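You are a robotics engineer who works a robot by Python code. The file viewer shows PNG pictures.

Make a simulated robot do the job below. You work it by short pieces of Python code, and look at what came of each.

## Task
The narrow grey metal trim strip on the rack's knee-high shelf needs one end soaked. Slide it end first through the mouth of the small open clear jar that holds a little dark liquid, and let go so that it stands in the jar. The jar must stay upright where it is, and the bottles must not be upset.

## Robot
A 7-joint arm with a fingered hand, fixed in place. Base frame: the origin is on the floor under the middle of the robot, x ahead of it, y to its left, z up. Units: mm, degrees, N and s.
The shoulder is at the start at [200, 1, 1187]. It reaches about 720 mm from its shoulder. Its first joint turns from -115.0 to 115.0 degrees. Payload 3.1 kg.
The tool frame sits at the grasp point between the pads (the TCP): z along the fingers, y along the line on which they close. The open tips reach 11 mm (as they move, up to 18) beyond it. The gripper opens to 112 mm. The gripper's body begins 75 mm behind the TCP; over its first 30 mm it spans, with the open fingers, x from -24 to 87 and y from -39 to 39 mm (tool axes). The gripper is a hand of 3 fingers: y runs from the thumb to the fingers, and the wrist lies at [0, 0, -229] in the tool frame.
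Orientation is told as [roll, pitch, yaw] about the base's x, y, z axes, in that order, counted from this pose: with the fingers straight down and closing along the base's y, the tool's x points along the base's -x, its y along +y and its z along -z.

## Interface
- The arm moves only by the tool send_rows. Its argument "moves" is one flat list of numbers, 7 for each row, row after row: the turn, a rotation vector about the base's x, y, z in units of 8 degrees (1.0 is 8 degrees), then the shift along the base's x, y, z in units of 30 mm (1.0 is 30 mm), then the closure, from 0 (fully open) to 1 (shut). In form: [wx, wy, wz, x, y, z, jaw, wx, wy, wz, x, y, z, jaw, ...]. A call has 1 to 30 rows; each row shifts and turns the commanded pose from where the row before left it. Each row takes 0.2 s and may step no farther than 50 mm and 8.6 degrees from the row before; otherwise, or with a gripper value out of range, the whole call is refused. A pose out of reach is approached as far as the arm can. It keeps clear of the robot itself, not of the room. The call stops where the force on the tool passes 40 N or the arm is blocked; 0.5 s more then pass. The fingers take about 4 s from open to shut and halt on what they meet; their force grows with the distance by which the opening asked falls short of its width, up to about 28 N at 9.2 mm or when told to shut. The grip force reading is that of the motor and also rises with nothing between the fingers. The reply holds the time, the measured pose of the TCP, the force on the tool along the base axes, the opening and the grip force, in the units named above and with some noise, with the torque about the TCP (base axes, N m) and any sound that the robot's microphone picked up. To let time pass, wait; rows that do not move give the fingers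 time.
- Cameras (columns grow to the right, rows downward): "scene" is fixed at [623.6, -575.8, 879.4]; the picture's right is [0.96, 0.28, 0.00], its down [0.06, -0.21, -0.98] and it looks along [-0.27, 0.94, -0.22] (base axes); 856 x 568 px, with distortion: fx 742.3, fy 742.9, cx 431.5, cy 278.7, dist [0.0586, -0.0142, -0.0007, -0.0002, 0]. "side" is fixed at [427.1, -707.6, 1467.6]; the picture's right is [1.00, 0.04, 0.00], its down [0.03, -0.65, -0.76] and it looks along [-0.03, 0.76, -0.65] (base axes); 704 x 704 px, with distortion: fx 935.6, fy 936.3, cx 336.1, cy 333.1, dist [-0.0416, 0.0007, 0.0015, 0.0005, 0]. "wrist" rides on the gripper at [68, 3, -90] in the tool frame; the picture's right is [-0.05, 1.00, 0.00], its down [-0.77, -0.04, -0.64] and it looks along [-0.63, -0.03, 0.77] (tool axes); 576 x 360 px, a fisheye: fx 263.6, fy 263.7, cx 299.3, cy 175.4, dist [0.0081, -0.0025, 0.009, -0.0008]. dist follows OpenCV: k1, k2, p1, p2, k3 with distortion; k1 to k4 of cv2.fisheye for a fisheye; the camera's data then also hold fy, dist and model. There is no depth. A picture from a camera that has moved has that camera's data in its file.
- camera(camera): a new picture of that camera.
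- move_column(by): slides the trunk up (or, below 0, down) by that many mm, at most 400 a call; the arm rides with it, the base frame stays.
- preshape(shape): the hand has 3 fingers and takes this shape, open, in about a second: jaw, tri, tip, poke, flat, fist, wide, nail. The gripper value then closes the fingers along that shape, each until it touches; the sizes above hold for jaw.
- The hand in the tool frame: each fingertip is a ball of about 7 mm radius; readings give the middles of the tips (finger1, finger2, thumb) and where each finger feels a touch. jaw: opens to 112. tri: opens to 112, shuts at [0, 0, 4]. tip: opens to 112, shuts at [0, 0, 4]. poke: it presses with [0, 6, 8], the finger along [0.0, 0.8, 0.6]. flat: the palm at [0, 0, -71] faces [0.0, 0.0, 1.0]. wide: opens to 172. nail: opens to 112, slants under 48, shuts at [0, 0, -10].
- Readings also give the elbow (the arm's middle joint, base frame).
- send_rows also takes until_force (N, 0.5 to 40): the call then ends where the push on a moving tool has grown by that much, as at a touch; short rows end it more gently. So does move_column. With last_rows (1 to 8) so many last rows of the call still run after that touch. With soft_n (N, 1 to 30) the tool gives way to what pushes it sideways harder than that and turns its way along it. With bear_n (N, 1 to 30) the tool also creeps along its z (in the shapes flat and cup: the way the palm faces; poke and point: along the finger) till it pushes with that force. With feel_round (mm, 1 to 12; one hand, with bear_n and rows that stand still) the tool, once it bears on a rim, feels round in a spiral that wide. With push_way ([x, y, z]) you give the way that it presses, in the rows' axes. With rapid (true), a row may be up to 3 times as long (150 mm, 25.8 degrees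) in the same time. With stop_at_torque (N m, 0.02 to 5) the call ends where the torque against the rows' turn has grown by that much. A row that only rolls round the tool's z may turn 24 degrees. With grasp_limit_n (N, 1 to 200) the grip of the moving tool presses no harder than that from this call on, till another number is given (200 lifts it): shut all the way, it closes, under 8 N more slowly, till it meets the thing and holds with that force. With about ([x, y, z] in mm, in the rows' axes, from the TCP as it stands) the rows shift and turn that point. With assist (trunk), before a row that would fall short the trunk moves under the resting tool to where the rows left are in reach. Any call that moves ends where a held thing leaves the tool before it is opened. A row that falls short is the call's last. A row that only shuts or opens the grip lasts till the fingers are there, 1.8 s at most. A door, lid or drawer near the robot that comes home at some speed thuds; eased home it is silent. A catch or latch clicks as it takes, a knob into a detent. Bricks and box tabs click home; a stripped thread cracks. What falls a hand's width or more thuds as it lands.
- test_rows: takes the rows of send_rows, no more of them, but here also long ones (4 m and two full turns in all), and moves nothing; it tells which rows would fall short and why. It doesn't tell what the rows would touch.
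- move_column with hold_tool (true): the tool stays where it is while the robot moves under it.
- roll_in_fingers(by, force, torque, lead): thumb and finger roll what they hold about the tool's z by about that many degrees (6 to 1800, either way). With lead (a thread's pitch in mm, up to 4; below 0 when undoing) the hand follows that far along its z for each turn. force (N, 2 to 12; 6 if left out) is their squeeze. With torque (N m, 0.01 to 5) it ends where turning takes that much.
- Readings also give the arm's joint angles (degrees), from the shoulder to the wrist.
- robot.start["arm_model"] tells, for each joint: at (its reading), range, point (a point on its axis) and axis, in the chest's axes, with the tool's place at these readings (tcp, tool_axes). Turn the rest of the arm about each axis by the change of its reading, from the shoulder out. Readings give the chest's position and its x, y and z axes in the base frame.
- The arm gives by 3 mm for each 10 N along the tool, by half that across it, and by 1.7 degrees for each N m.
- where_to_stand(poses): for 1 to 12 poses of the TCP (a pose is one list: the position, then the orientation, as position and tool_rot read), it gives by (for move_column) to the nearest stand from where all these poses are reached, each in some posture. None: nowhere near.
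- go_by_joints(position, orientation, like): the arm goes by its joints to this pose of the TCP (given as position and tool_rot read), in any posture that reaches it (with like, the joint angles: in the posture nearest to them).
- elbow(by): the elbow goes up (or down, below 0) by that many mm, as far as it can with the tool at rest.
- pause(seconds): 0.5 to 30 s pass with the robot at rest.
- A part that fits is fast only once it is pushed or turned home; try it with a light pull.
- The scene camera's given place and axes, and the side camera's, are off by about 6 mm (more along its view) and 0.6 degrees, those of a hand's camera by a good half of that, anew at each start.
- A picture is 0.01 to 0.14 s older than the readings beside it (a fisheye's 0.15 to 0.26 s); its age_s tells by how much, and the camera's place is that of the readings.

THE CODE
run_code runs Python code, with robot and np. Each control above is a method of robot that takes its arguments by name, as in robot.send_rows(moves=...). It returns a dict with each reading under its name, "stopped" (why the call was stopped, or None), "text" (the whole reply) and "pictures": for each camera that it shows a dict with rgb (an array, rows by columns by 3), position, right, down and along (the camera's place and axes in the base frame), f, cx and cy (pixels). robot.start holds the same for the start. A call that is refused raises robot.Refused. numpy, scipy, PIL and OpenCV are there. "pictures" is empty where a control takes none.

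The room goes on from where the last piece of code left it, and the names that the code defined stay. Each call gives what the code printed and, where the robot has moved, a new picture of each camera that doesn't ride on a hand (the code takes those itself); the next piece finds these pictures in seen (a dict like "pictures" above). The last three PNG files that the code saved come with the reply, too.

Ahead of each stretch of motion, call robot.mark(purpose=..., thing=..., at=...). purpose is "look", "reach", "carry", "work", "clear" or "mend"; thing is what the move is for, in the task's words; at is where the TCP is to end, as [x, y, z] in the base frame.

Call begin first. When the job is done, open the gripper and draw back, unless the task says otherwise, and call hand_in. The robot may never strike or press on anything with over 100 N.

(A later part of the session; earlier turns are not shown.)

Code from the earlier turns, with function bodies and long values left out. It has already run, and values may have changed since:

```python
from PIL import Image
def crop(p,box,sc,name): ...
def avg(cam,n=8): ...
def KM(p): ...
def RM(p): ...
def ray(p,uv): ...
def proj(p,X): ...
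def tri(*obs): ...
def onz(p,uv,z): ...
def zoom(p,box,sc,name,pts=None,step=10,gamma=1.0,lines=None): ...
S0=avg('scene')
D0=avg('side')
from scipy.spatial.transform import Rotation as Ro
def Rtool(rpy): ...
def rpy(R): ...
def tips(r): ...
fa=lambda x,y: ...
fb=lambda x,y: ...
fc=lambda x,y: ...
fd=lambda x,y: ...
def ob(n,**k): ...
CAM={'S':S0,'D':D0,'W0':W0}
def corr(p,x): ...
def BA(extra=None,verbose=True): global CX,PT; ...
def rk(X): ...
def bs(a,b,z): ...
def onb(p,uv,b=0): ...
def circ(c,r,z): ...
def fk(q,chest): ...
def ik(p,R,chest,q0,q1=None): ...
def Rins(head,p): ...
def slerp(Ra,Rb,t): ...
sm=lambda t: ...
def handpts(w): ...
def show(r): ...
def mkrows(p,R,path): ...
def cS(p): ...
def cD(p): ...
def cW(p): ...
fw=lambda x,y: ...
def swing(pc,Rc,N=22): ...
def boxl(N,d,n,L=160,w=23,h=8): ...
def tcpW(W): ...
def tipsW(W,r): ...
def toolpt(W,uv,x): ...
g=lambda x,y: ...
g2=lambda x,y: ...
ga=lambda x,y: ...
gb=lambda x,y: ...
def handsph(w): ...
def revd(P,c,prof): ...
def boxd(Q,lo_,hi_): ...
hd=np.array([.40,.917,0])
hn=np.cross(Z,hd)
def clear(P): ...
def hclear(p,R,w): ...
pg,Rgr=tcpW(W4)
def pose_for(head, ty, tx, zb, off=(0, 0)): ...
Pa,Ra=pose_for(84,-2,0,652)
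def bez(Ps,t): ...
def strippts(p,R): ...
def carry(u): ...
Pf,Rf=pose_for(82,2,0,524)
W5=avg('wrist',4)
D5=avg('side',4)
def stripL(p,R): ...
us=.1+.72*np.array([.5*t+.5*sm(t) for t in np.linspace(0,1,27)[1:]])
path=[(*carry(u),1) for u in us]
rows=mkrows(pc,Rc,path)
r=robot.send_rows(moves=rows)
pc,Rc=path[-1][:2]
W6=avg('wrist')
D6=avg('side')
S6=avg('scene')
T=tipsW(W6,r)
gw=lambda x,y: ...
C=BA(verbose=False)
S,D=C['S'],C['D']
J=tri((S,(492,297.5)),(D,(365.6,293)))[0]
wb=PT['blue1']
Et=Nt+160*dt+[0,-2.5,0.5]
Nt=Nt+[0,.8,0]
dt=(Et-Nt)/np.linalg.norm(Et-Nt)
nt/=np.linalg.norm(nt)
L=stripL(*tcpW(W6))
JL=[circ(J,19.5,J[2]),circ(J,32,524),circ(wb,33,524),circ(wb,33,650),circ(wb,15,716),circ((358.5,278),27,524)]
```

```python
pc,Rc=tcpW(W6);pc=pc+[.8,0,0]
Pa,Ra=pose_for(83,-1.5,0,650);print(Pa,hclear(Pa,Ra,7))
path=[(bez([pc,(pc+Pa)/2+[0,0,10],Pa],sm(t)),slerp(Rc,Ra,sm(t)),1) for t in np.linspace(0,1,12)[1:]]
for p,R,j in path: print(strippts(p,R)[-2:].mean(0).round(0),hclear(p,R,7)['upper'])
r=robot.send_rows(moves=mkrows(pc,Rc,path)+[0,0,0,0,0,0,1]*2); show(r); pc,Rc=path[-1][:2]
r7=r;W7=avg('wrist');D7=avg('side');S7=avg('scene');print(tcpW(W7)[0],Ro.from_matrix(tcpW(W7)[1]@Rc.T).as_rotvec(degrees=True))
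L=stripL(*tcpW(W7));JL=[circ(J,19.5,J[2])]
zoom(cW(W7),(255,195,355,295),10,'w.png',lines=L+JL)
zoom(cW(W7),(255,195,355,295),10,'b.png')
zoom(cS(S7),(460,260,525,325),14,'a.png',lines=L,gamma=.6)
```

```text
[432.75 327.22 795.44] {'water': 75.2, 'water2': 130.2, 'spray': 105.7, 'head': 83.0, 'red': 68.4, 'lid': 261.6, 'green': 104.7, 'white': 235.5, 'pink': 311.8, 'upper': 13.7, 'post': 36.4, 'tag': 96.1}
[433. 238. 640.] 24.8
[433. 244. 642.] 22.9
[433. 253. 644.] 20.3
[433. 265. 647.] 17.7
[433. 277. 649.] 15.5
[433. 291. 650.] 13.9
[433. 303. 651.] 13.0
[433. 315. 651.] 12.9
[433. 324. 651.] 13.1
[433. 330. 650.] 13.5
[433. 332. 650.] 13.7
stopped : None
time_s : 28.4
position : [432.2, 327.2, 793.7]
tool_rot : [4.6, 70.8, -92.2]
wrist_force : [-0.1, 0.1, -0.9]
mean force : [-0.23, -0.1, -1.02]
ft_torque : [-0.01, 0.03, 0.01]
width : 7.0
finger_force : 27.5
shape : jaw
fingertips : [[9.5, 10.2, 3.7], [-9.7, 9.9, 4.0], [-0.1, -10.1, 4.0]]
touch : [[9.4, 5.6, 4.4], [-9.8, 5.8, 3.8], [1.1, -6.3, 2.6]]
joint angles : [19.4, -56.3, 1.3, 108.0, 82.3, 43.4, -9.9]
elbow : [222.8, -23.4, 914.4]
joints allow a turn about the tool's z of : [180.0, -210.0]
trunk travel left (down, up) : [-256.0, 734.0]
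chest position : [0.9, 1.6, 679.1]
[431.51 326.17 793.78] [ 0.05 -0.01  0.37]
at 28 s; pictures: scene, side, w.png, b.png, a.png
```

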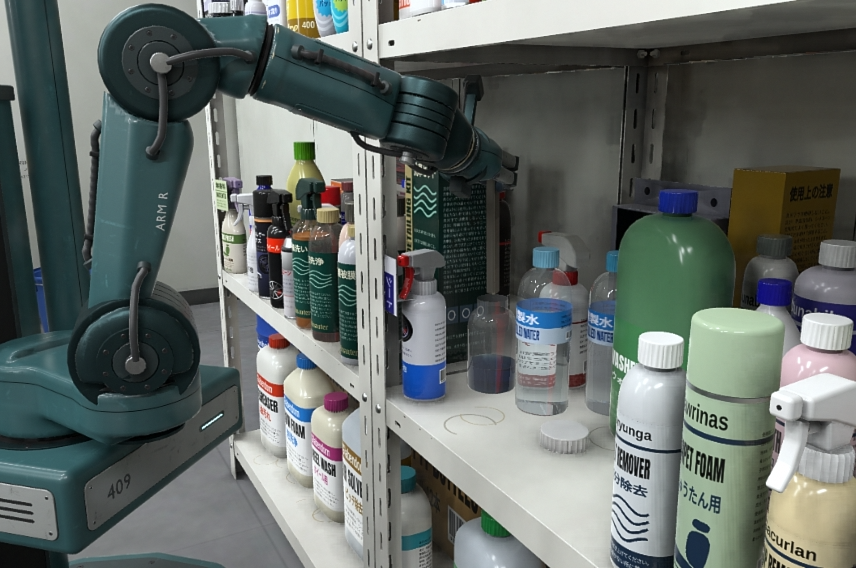

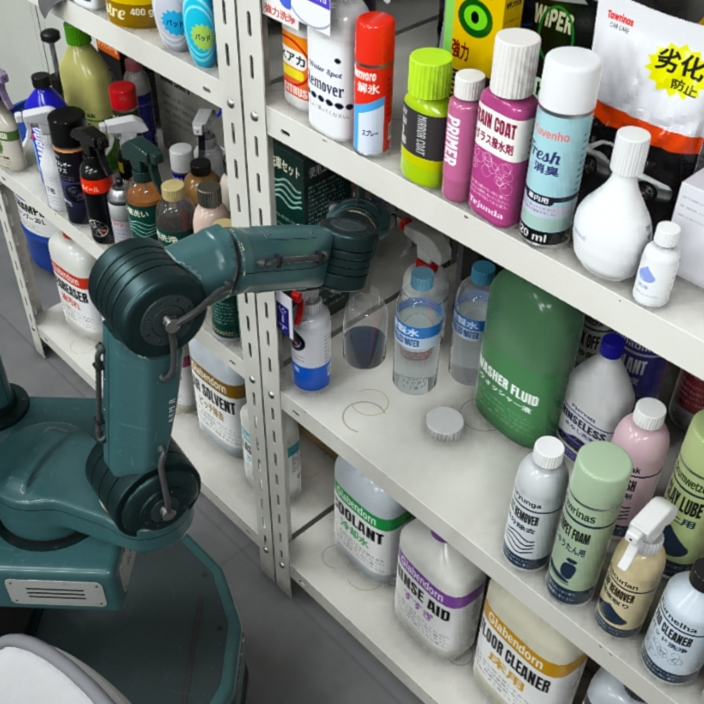

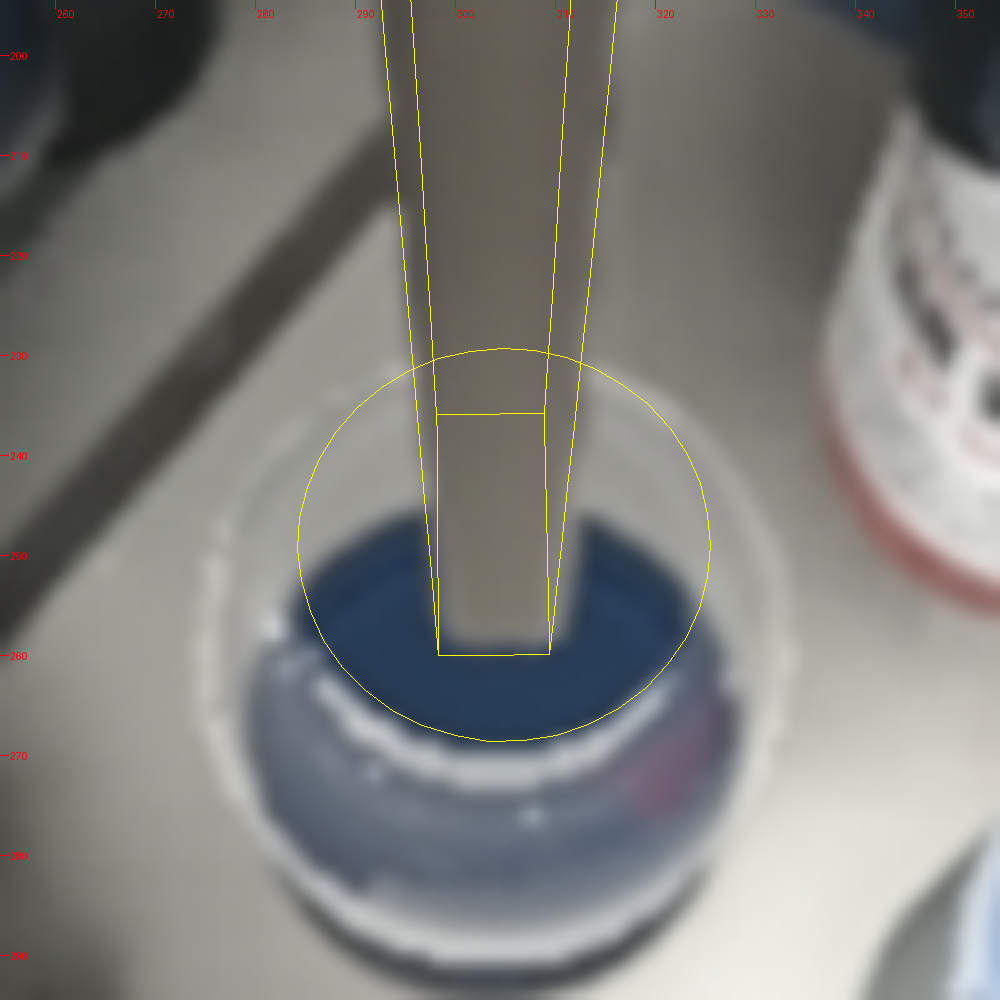

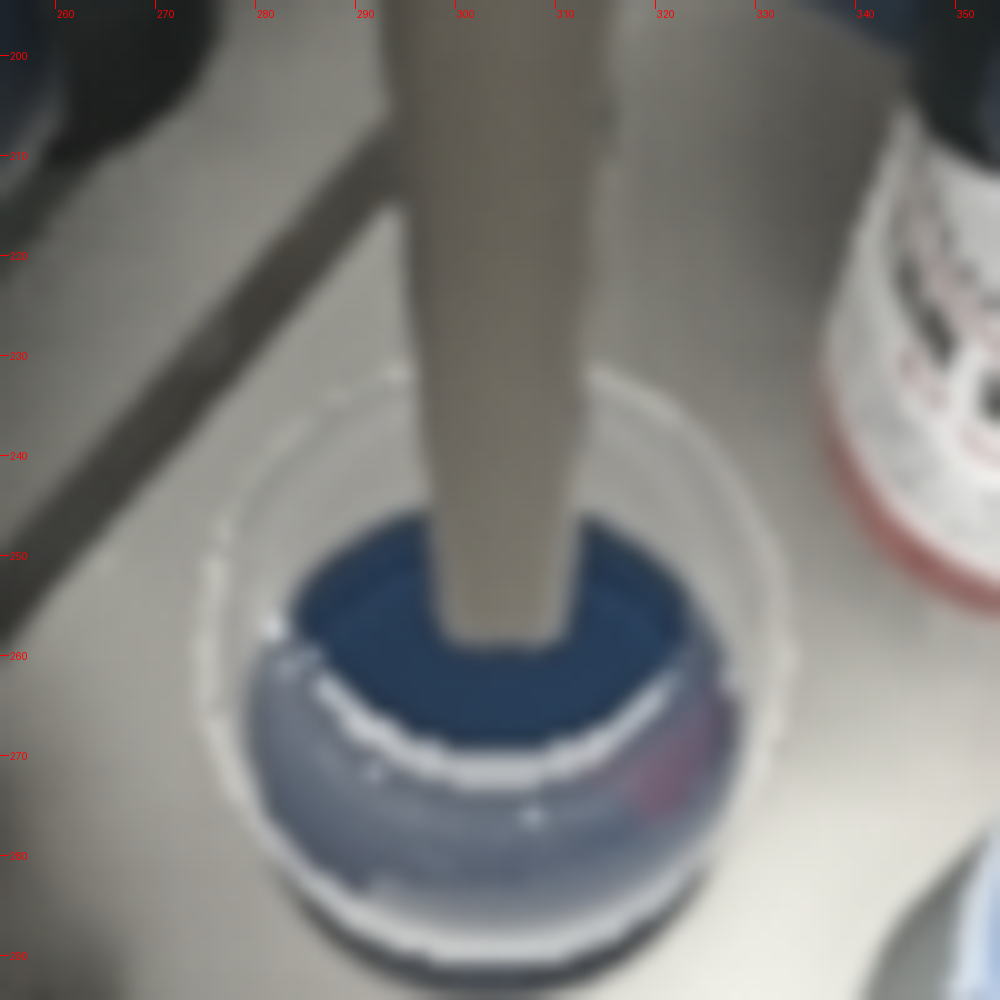

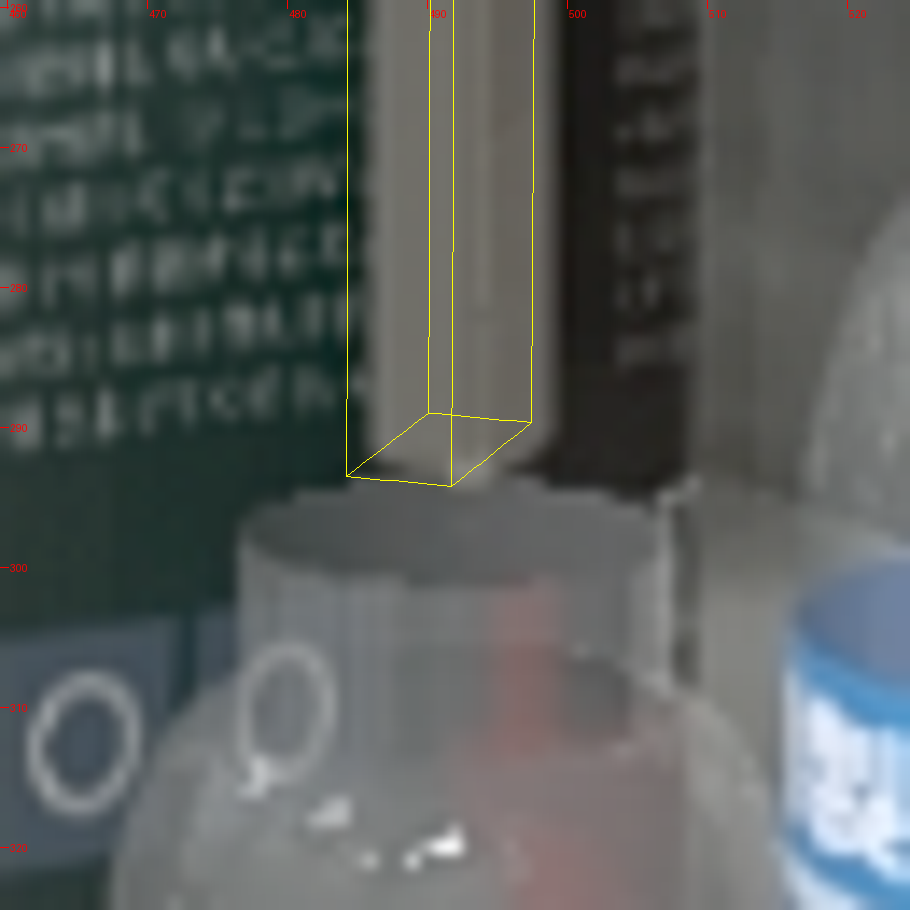

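```python
Et=Nt+160*dt+[0,.8,0.5];dt=(Et-Nt)/np.linalg.norm(Et-Nt);nt=nt-dt*(nt@dt);nt/=np.linalg.norm(nt)
pc,Rc=tcpW(W7);pc=pc+[1.0,.6,0];E=pc+Rc@Et;print(E,J)
p0_,R0_=pose_for(83,-1.5,0,E[2]);path=[]
for t in np.linspace(0,1,19)[1:]:
    p,R=pose_for(83-1*t,-1.5+4*sm(t),0,E[2]+(556-E[2])*t);k=max(0,1-t*6)
    path.append((p+(pc-p0_)*k,slerp(R,Rc@R0_.T@R,k),1))
print([min(hclear(p,R,7).values()) for p,R,j in path])
r=robot.send_rows(moves=mkrows(pc,Rc,path),until_force=3); show(r); pc,Rc=path[-1][:2]
r8=r;W8=avg('wrist');D8=avg('side');S8=avg('scene');print(pc,tcpW(W8)[0],Ro.from_matrix(tcpW(W8)[1]@Rc.T).as_rotvec(degrees=True))
L=stripL(*tcpW(W8))
HB=boxl(np.array([358.5,278,699])-42*hd,hd,hn,L=71,w=20,h=26)
zoom(cW(W8),(0,0,576,360),2.2,'w.png',step=50,lines=L+JL+HB+[circ(wb,15,716),circ(wb,33,650)])
zoom(cS(S8),(395,215,585,405),6,'a.png',gamma=.6)
```

```text
[433.98 332.39 648.21] [433.43 332.77 640.33]
[20.5, 25.4, 30.3, 35.2, 36.5, 36.6, 36.7, 36.8, 36.7, 33.3, 29.5, 25.1, 20.7, 16.6, 12.8, 9.4, 7.0, 5.9]
stopped : None
time_s : 32.6
position : [432.3, 334.5, 702.7]
tool_rot : [3.5, 66.5, -95.2]
wrist_force : [-0.4, 1.1, -0.9]
ft_torque : [0.04, 0.01, -0.04]
width : 7.4
finger_force : 28.4
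shape : jaw
fingertips : [[9.5, 10.2, 3.7], [-10.4, 8.7, 3.9], [-0.1, -10.1, 4.0]]
touch : [[9.3, 5.9, 3.6], [-9.6, 6.1, 4.2], [-0.3, -6.6, 3.3]]
joint angles : [19.9, -59.7, 9.0, 118.5, 100.0, 37.9, -33.3]
elbow : [243.5, -4.5, 908.3]
joints allow a turn about the tool's z of : [200.0, -190.0]
trunk travel left (down, up) : [-256.0, 734.0]
chest position : [0.9, 1.7, 679.1]
[433.58 334.35 701.45] [433.92 333.53 702.36] [-0.09 -0.17 -0.55]
at 33 s; pictures: scene, side, w.png, a.png
```

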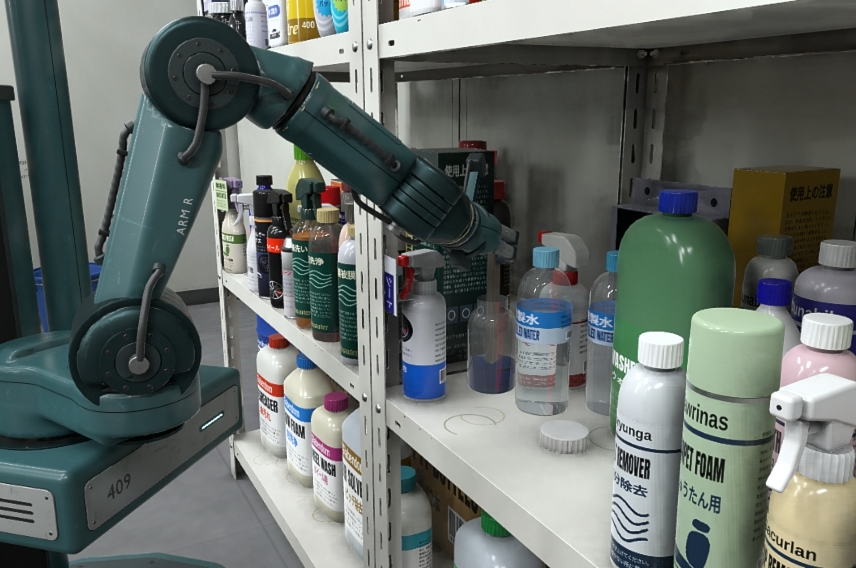

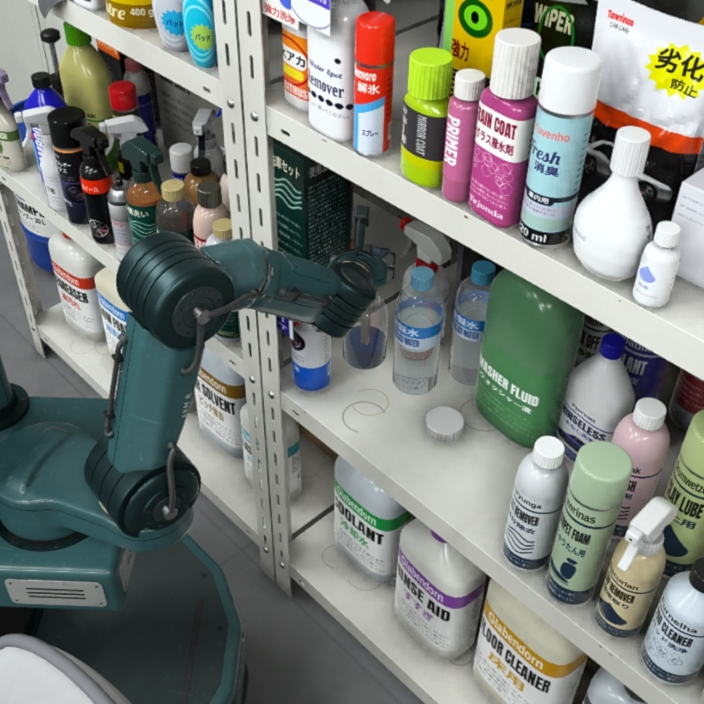

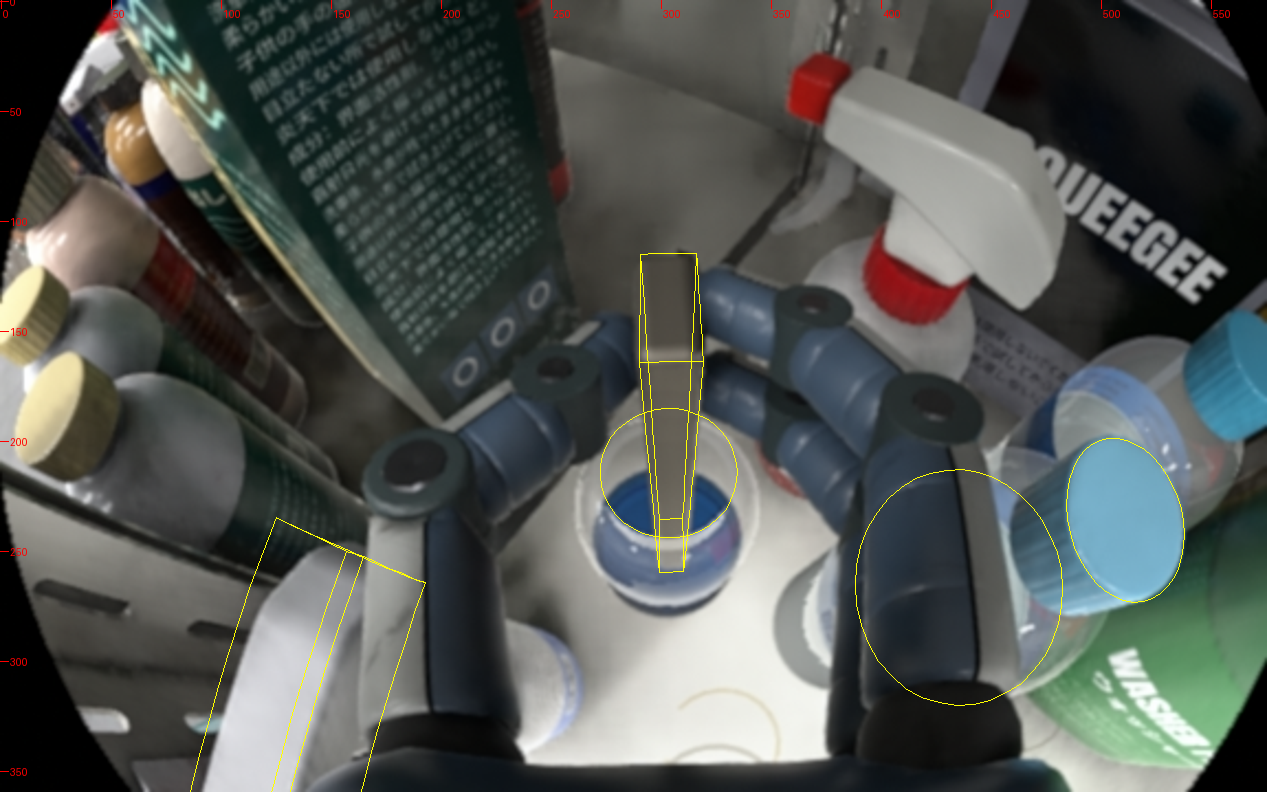

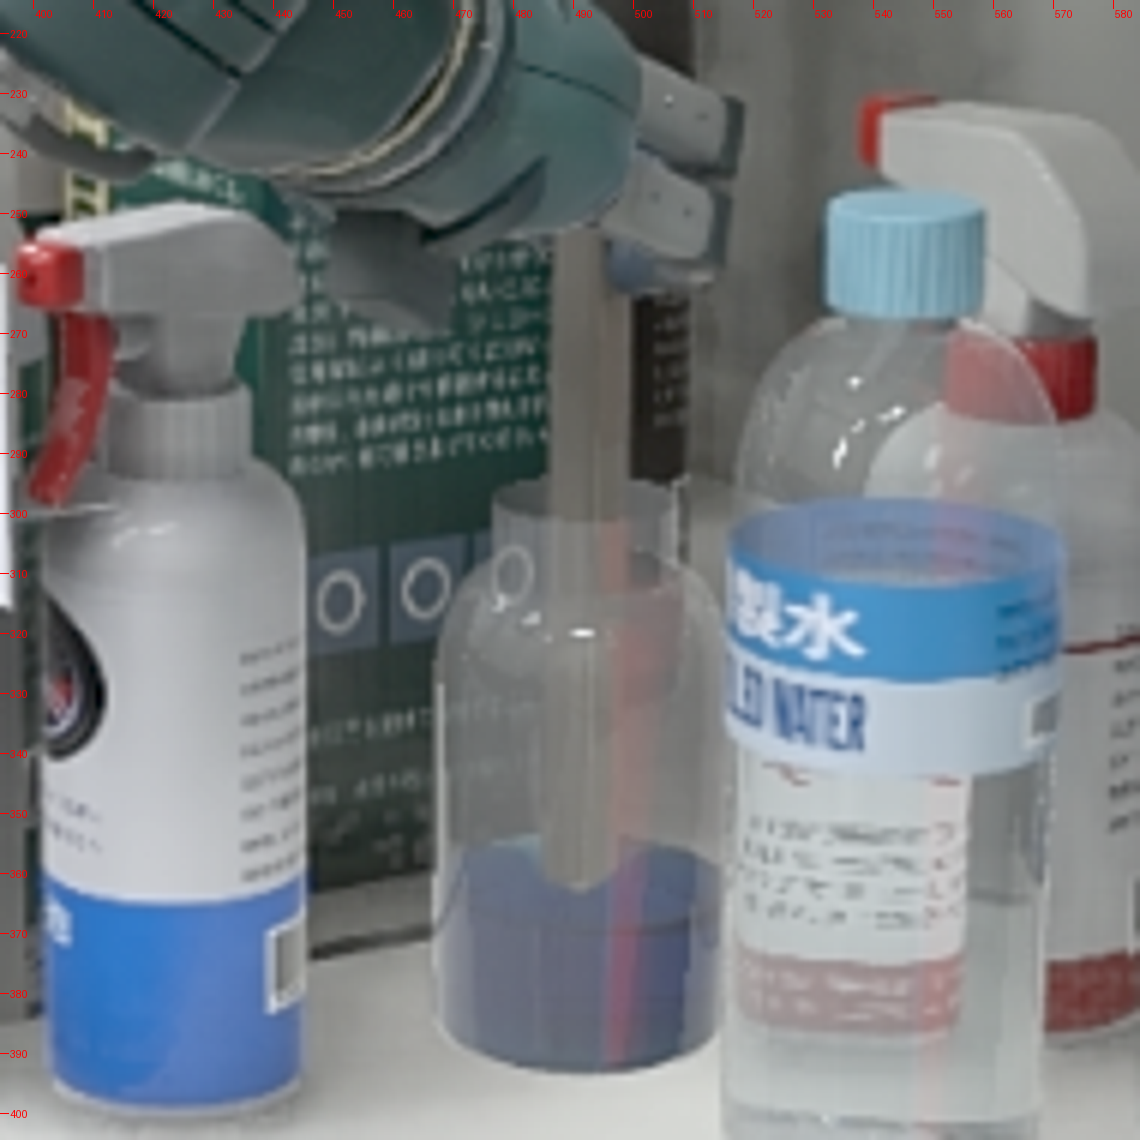

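```python
zb=list(np.linspace(556,531,7)[1:])+list(np.arange(529,516,-2.))
path=[(*pose_for(82,2.5+min(1,(556-z)/25),0,z),1) for z in zb]
print([(hclear(p,R,7)['water'],hclear(p,R,7)['head'],hclear(p,R,7)['spray']) for p,R,j in path])
r=robot.send_rows(moves=mkrows(pc,Rc,path),until_force=2.5); show(r)
r9=r;W9=avg('wrist');D9=avg('side');S9=avg('scene');pc,Rc=tcpW(W9);print(pc,pc+Rc@Et,hclear(pc,Rc,17))
L=stripL(pc,Rc)
zoom(cW(W9),(0,0,576,360),2.2,'w.png',step=50,lines=JL+[circ(wb,15,716)])
zoom(cS(S9),(395,215,585,405),6,'a.png',gamma=.6)
zoom(cD(D9),(280,240,460,390),6,'b.png',gamma=.7)
```

```text
[(19.0, 5.9, 24.2), (16.9, 5.9, 21.5), (14.7, 5.9, 19.1), (12.8, 5.9, 17.0), (11.3, 5.8, 15.2), (9.9, 5.8, 13.7), (9.3, 5.8, 13.2), (8.6, 5.8, 12.8), (8.0, 5.9, 12.6), (7.5, 5.9, 12.4), (7.1, 5.9, 12.4), (6.8, 5.9, 12.3), (6.4, 6.3, 12.3)]
stopped : stopped in row 12: the force on the tool changed by as much as was asked; the commanded pose now lies on the row's line, as far along as the tool got
time_s : 35.6
position : [433.0, 334.8, 670.0]
tool_rot : [3.2, 65.3, -95.3]
wrist_force : [-0.6, -0.6, 0.0]
ft_torque : [0.03, -0.02, -0.03]
width : 7.4
finger_force : 27.9
shape : jaw
fingertips : [[9.5, 10.2, 3.7], [-10.4, 8.7, 3.9], [-0.1, -10.1, 4.0]]
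touch : [[10.3, 5.7, 4.4], [-10.2, 7.0, 4.4], [-0.1, -6.0, 2.7]]
joint angles : [20.2, -60.4, 13.3, 120.8, 106.8, 38.5, -42.5]
elbow : [258.4, 8.8, 900.1]
joints allow a turn about the tool's z of : [210.0, -180.0]
trunk travel left (down, up) : [-256.0, 734.0]
chest position : [0.9, 1.6, 679.1]
stopped in row 12 : the force on the tool changed by as much as was asked; the commanded pose now lies on the row's line, as far along as the tool got
[433.44 334.25 669.27] [432.3  326.02 523.81] {'water': 5.6, 'water2': 86.7, 'spray': 11.2, 'head': 3.2, 'red': 28.7, 'lid': 160.7, 'green': 99.1, 'white': 203.3, 'pink': 288.5, 'upper': 122.4, 'post': 35.2, 'tag': 38.5}
at 36 s; pictures: scene, side, w.png, a.png, b.png
```

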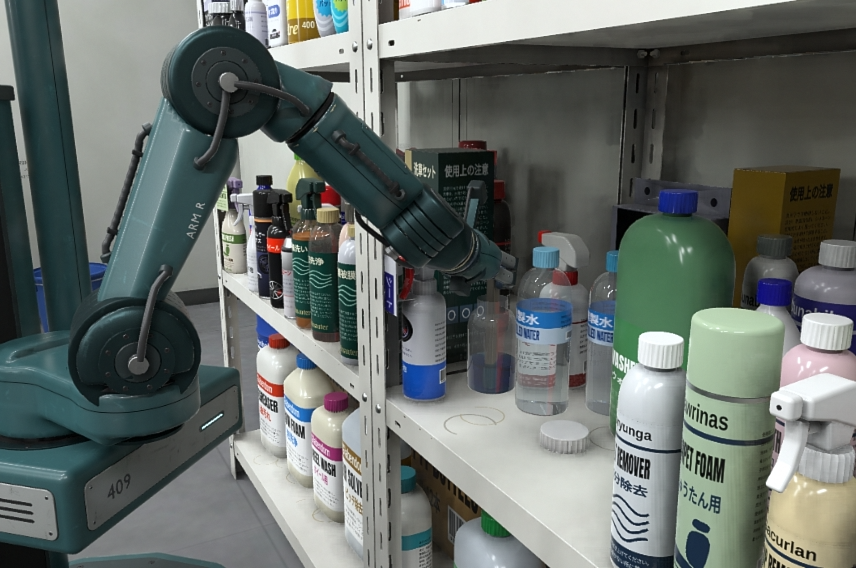

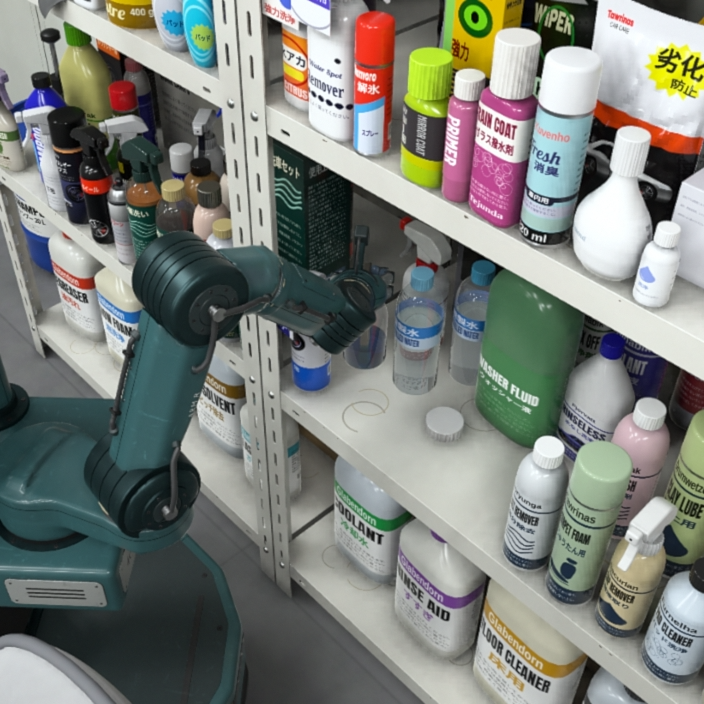

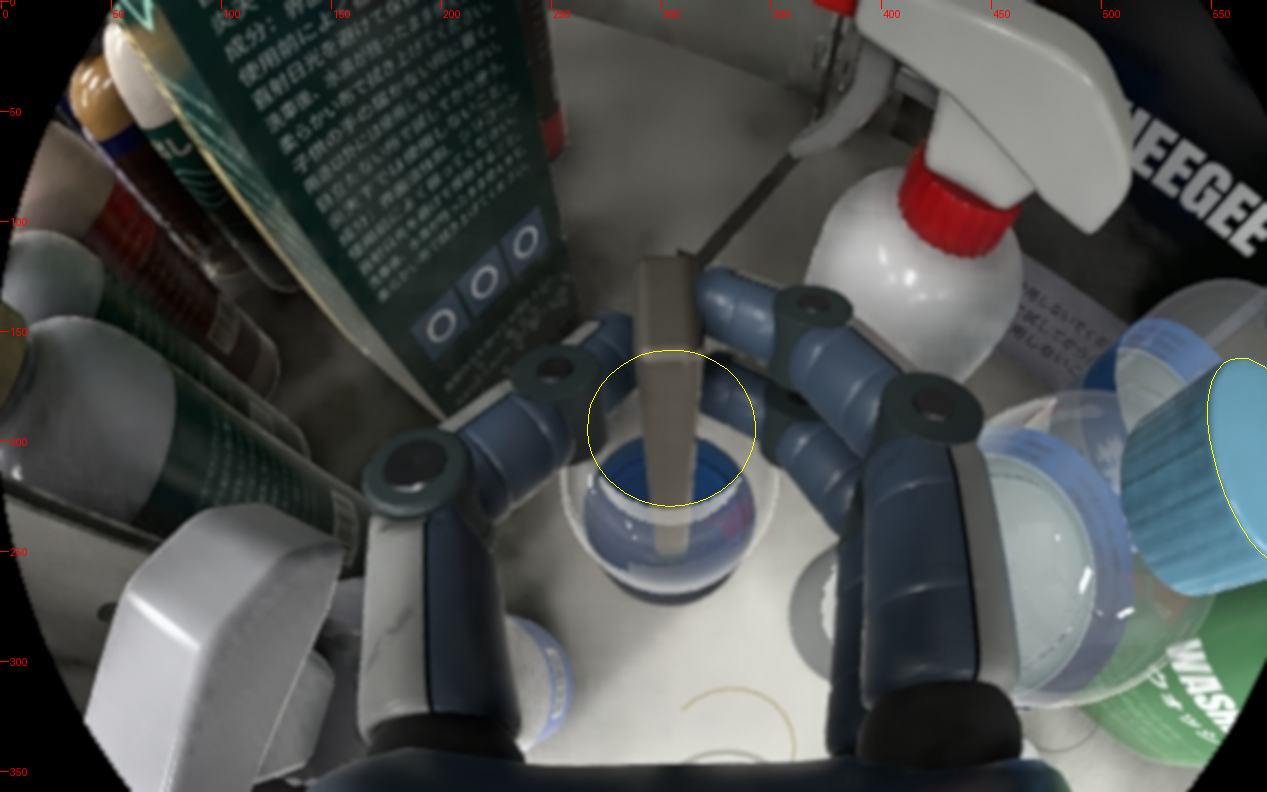

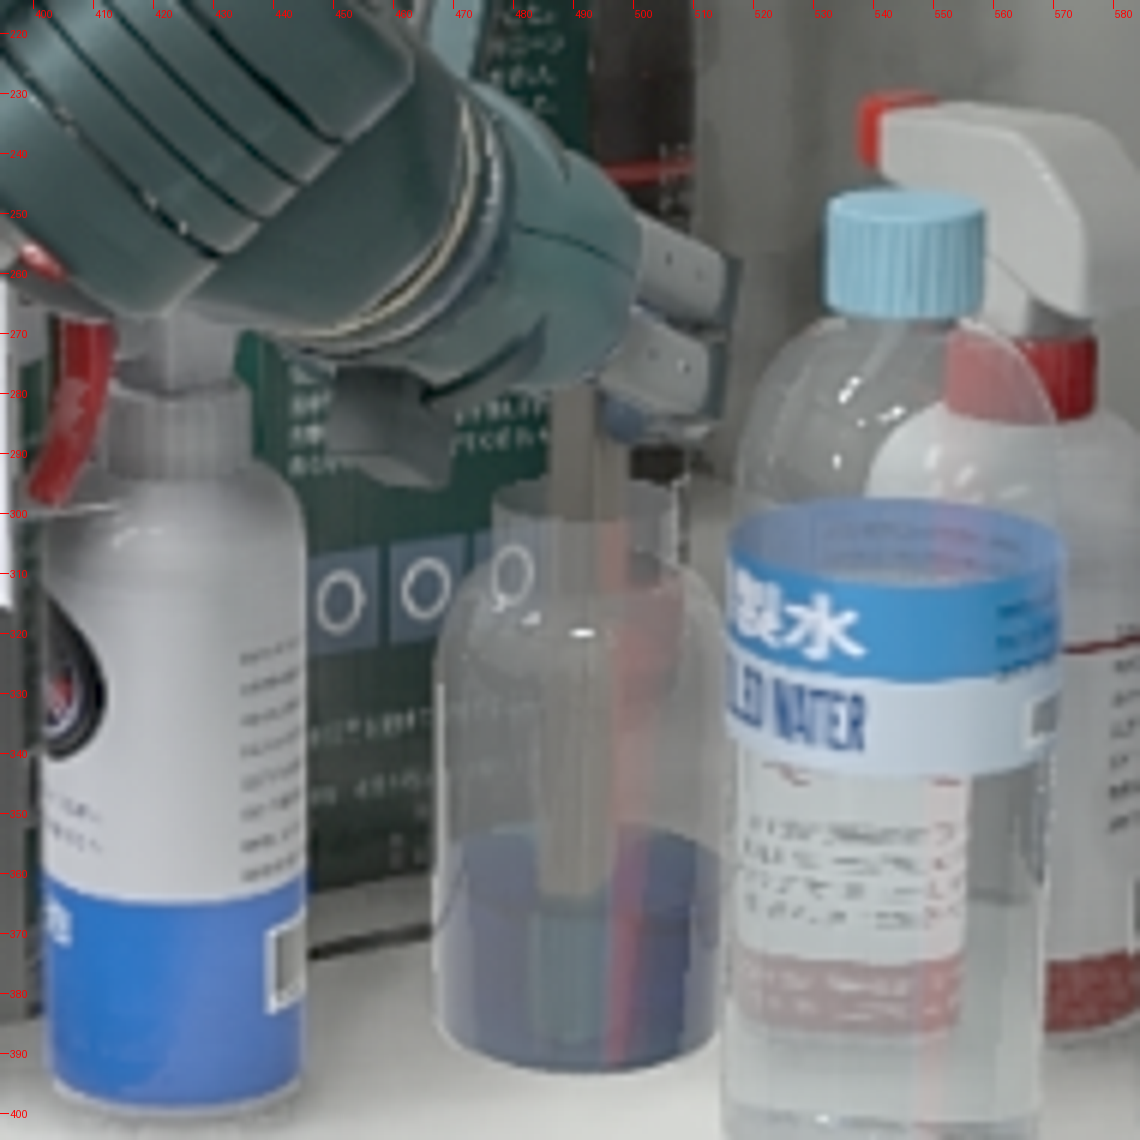

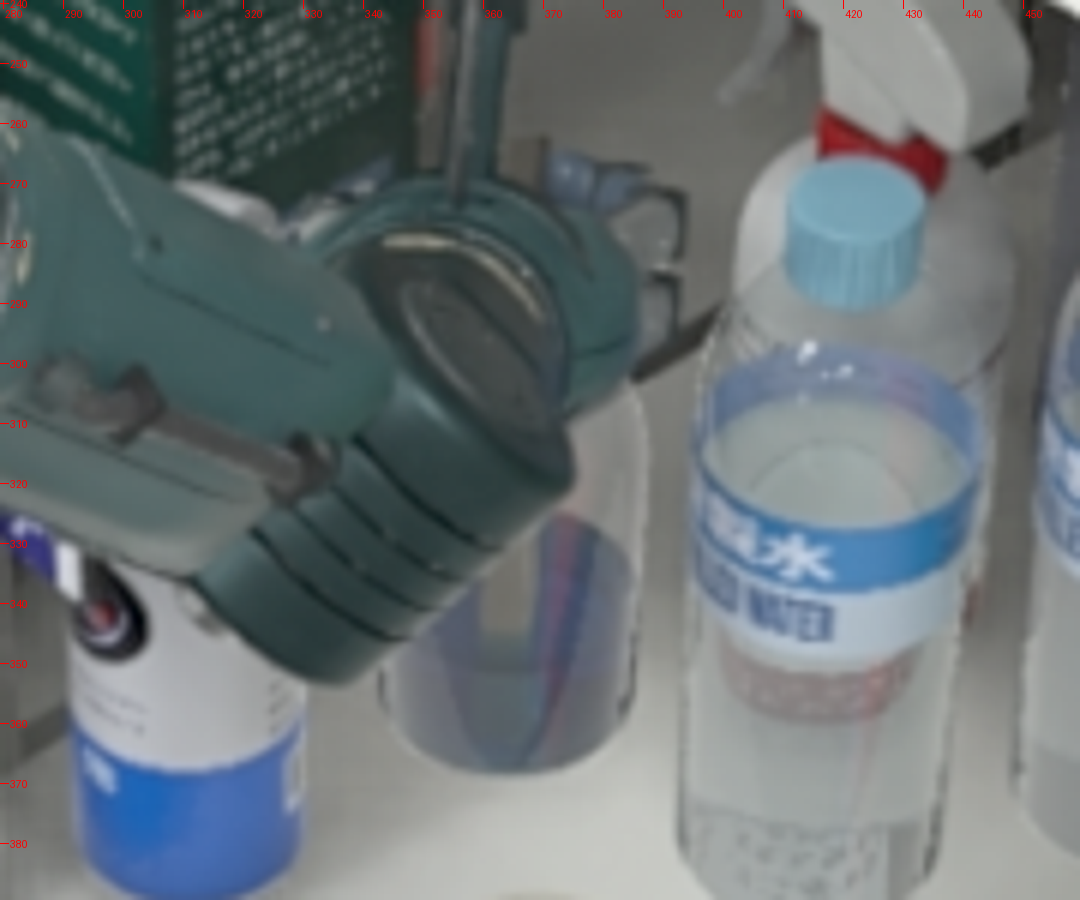

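```python
Pend=np.array([415,55,745.])
robot.mark(purpose='clear',thing='grey metal trim strip',at=[float(x) for x in Pend])
r=robot.send_rows(moves=[0,0,0,0,0,0,.83]); show(r)
W10=avg('wrist',4);S10=avg('scene',4)
zoom(cW(W10),(100,60,500,330),3,'w.png',step=50)
zoom(cS(S10),(395,215,585,405),5,'a.png',gamma=.6)
ctrl2=[pc,pc+[-5,-50,50],[422,170,745],Pend]
path=[(bez(ctrl2,sm(t)),Rc,.83*(1-np.clip((t-.6)/.4,0,1)*.5)) for t in np.linspace(0,1,21)[1:]]
for p,R,j in path:
    h=hclear(p,R,112*(1-j));k=min(h,key=h.get);print(p.round(0),k,h[k],h['water'])
print(robot.test_rows(moves=mkrows(pc,Rc,path))['text'])
```

```text
stopped : None
time_s : 36.7
position : [433.0, 334.7, 670.1]
tool_rot : [3.2, 65.3, -95.3]
wrist_force : [0.0, -0.3, 0.3]
mean force : [-0.2, 0.02, -0.11]
ft_torque : [-0.02, -0.02, 0.01]
width : 18.1
finger_force : 0.0
shape : jaw
fingertips : [[9.3, 16.2, 5.3], [-10.4, 16.1, 4.7], [0.1, -17.3, 3.0]]
joint angles : [20.2, -60.4, 13.3, 120.8, 106.8, 38.5, -42.5]
elbow : [258.4, 8.8, 900.1]
joints allow a turn about the tool's z of : [210.0, -180.0]
trunk travel left (down, up) : [-256.0, 734.0]
chest position : [0.9, 1.7, 679.1]
[433. 333. 670.] head 2.2 5.4
[433. 330. 673.] head 1.1 6.4
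[433. 324. 678.] head 1.5 8.3
[432. 317. 684.] head 4.0 11.4
[431. 306. 691.] head 7.4 14.9
[430. 294. 698.] head 12.0 19.3
[429. 278. 706.] head 18.2 27.5
[428. 260. 713.] head 26.1 38.0
[426. 240. 720.] head 36.3 50.7
[425. 219. 726.] head 49.1 65.6
[424. 196. 731.] head 60.4 83.5
[422. 173. 735.] upper 71.2 103.3
[421. 151. 739.] upper 74.3 122.7
[419. 129. 741.] upper 80.5 142.1
[418. 109. 743.] upper 88.7 160.5
[417.  91. 744.] upper 97.4 176.9
[416.  76. 745.] upper 105.5 190.1
[416.  65. 745.] upper 112.1 200.0
[415.  58. 745.] upper 116.4 206.3
[415.  55. 745.] upper 117.9 208.4
every row is in reach
fingertips at the last pose, as now bent (base frame): [[431.0, 61.0, 754.0], [431.0, 53.0, 736.0], [398.0, 60.0, 745.0]]
at 37 s; pictures: scene, side, w.png, a.png
```

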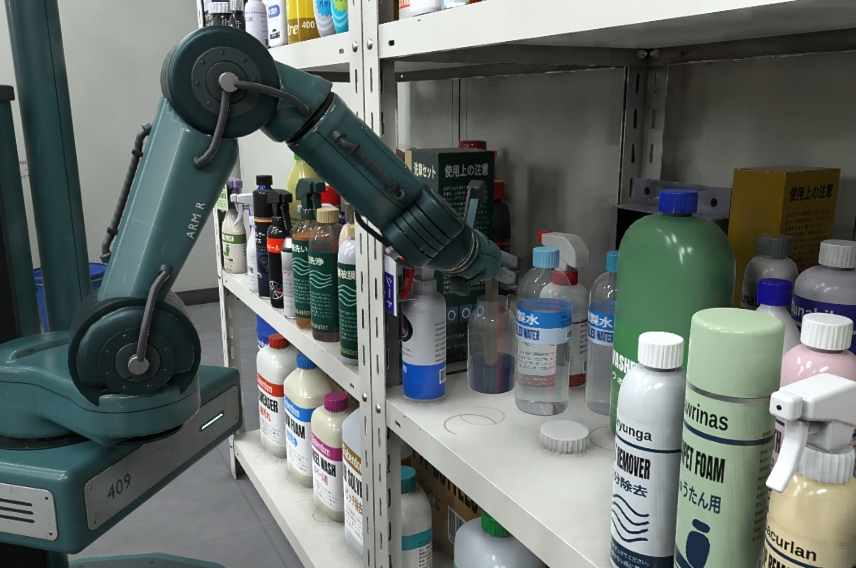

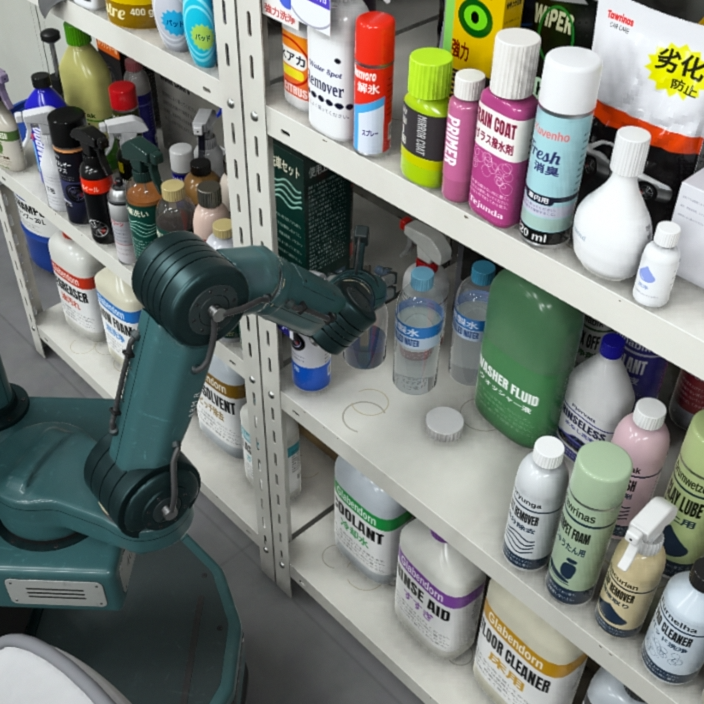

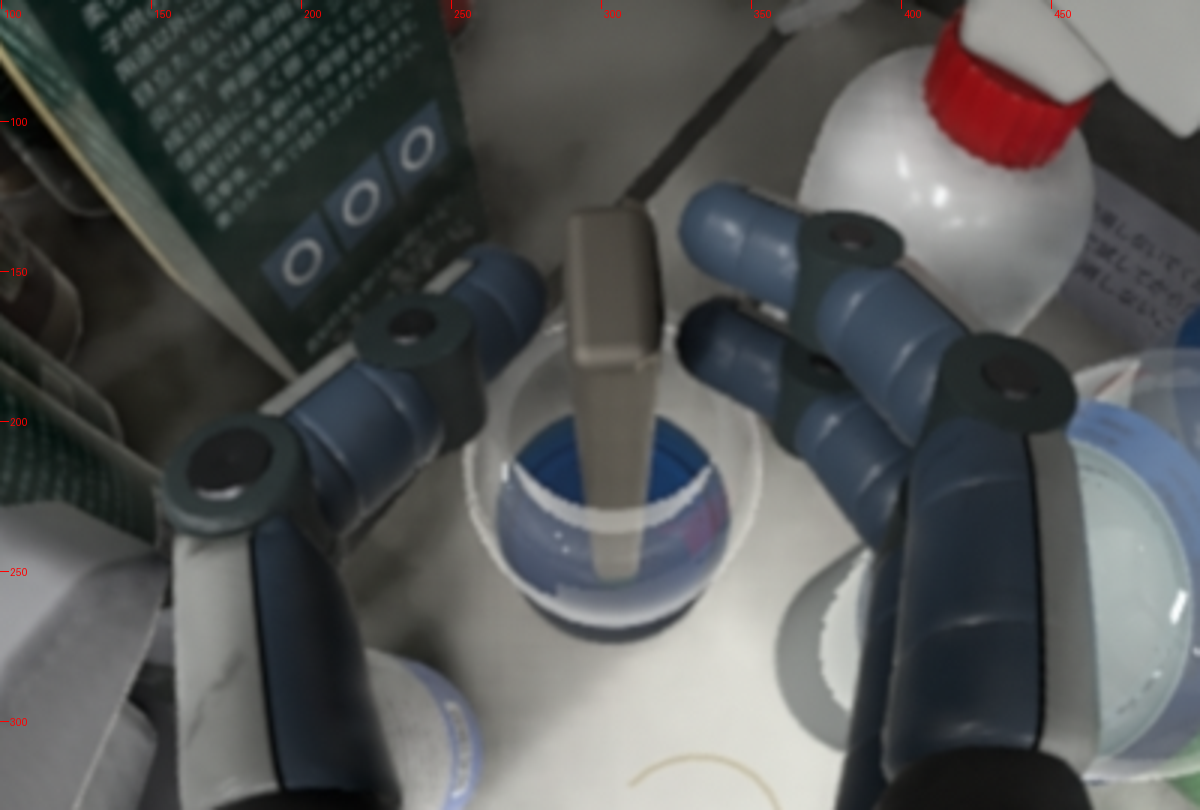

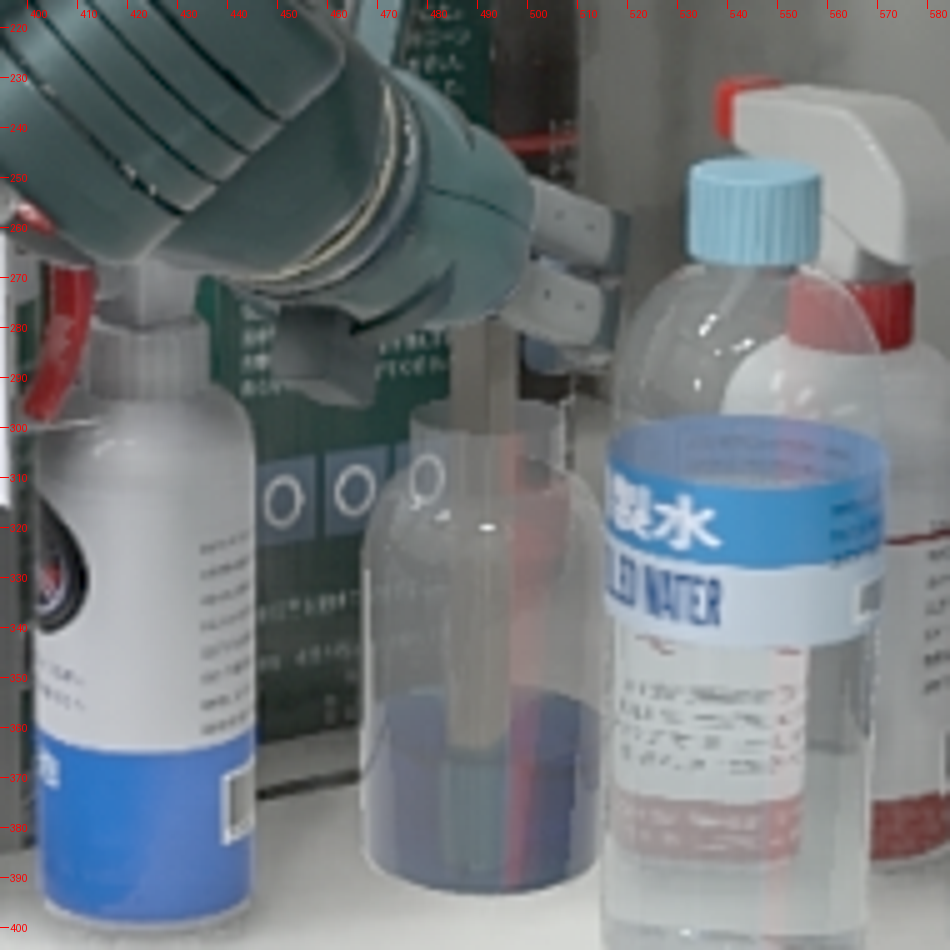

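```python
ctrl2=[pc,pc+[0,-15,65],[430,190,745],Pend]
path=[(bez(ctrl2,sm(t)),Rc,float(.83*(1-np.clip((t-.54)/.46,0,1)))) for t in np.linspace(0,1,25)[1:]]
cl=[min(hclear(p,R,112*(1-j)).values()) for p,R,j in path];print(cl)
rows=mkrows(pc,Rc,path);tx=robot.test_rows(moves=rows)['text'];print(tx)
if min(cl)>1.5 and 'every row' in tx:
    r=robot.send_rows(moves=rows); show(r)
    S11=avg('scene');D11=avg('side')
    zoom(cS(S11),(395,215,585,425),5,'a.png',gamma=.7)
    zoom(cD(D11),(280,240,480,450),5,'b.png',gamma=.7)
    df=lambda a,b:np.clip(np.abs(a['rgb'].astype(int)-b['rgb'].astype(int))*3,0,255).astype(np.uint8)
    Image.fromarray(np.hstack([np.pad(df(S11,S0),((0,136),(0,0),(0,0))),df(D11,D0)])).save('c.png')
```

```text
[2.6, 1.9, 1.6, 1.6, 2.1, 4.3, 8.2, 13.9, 21.0, 28.6, 36.5, 45.0, 55.0, 60.2, 65.0, 68.4, 74.6, 82.6, 91.2, 99.6, 107.0, 112.8, 116.6, 117.9]
every row is in reach
fingertips at the last pose, as now bent (base frame): [[431.0, 62.0, 754.0], [431.0, 53.0, 736.0], [398.0, 60.0, 745.0]]
stopped : None
time_s : 42.7
position : [414.2, 55.2, 747.0]
tool_rot : [3.1, 65.5, -95.3]
wrist_force : [0.2, -0.5, 0.5]
ft_torque : [0.03, -0.02, 0.01]
width : 111.8
finger_force : 0.2
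shape : jaw
fingertips : [[9.7, 63.2, 4.8], [-10.2, 62.8, 5.2], [0.4, -63.9, 3.9]]
joint angles : [53.9, -45.3, -2.1, 119.0, 67.9, 79.0, -26.3]
elbow : [165.5, -116.6, 916.8]
joints allow a turn about the tool's z of : [200.0, -150.0]
trunk travel left (down, up) : [-256.0, 734.0]
chest position : [1.3, 0.9, 679.7]
at 43 s; pictures: scene, side, a.png, b.png, c.png
```

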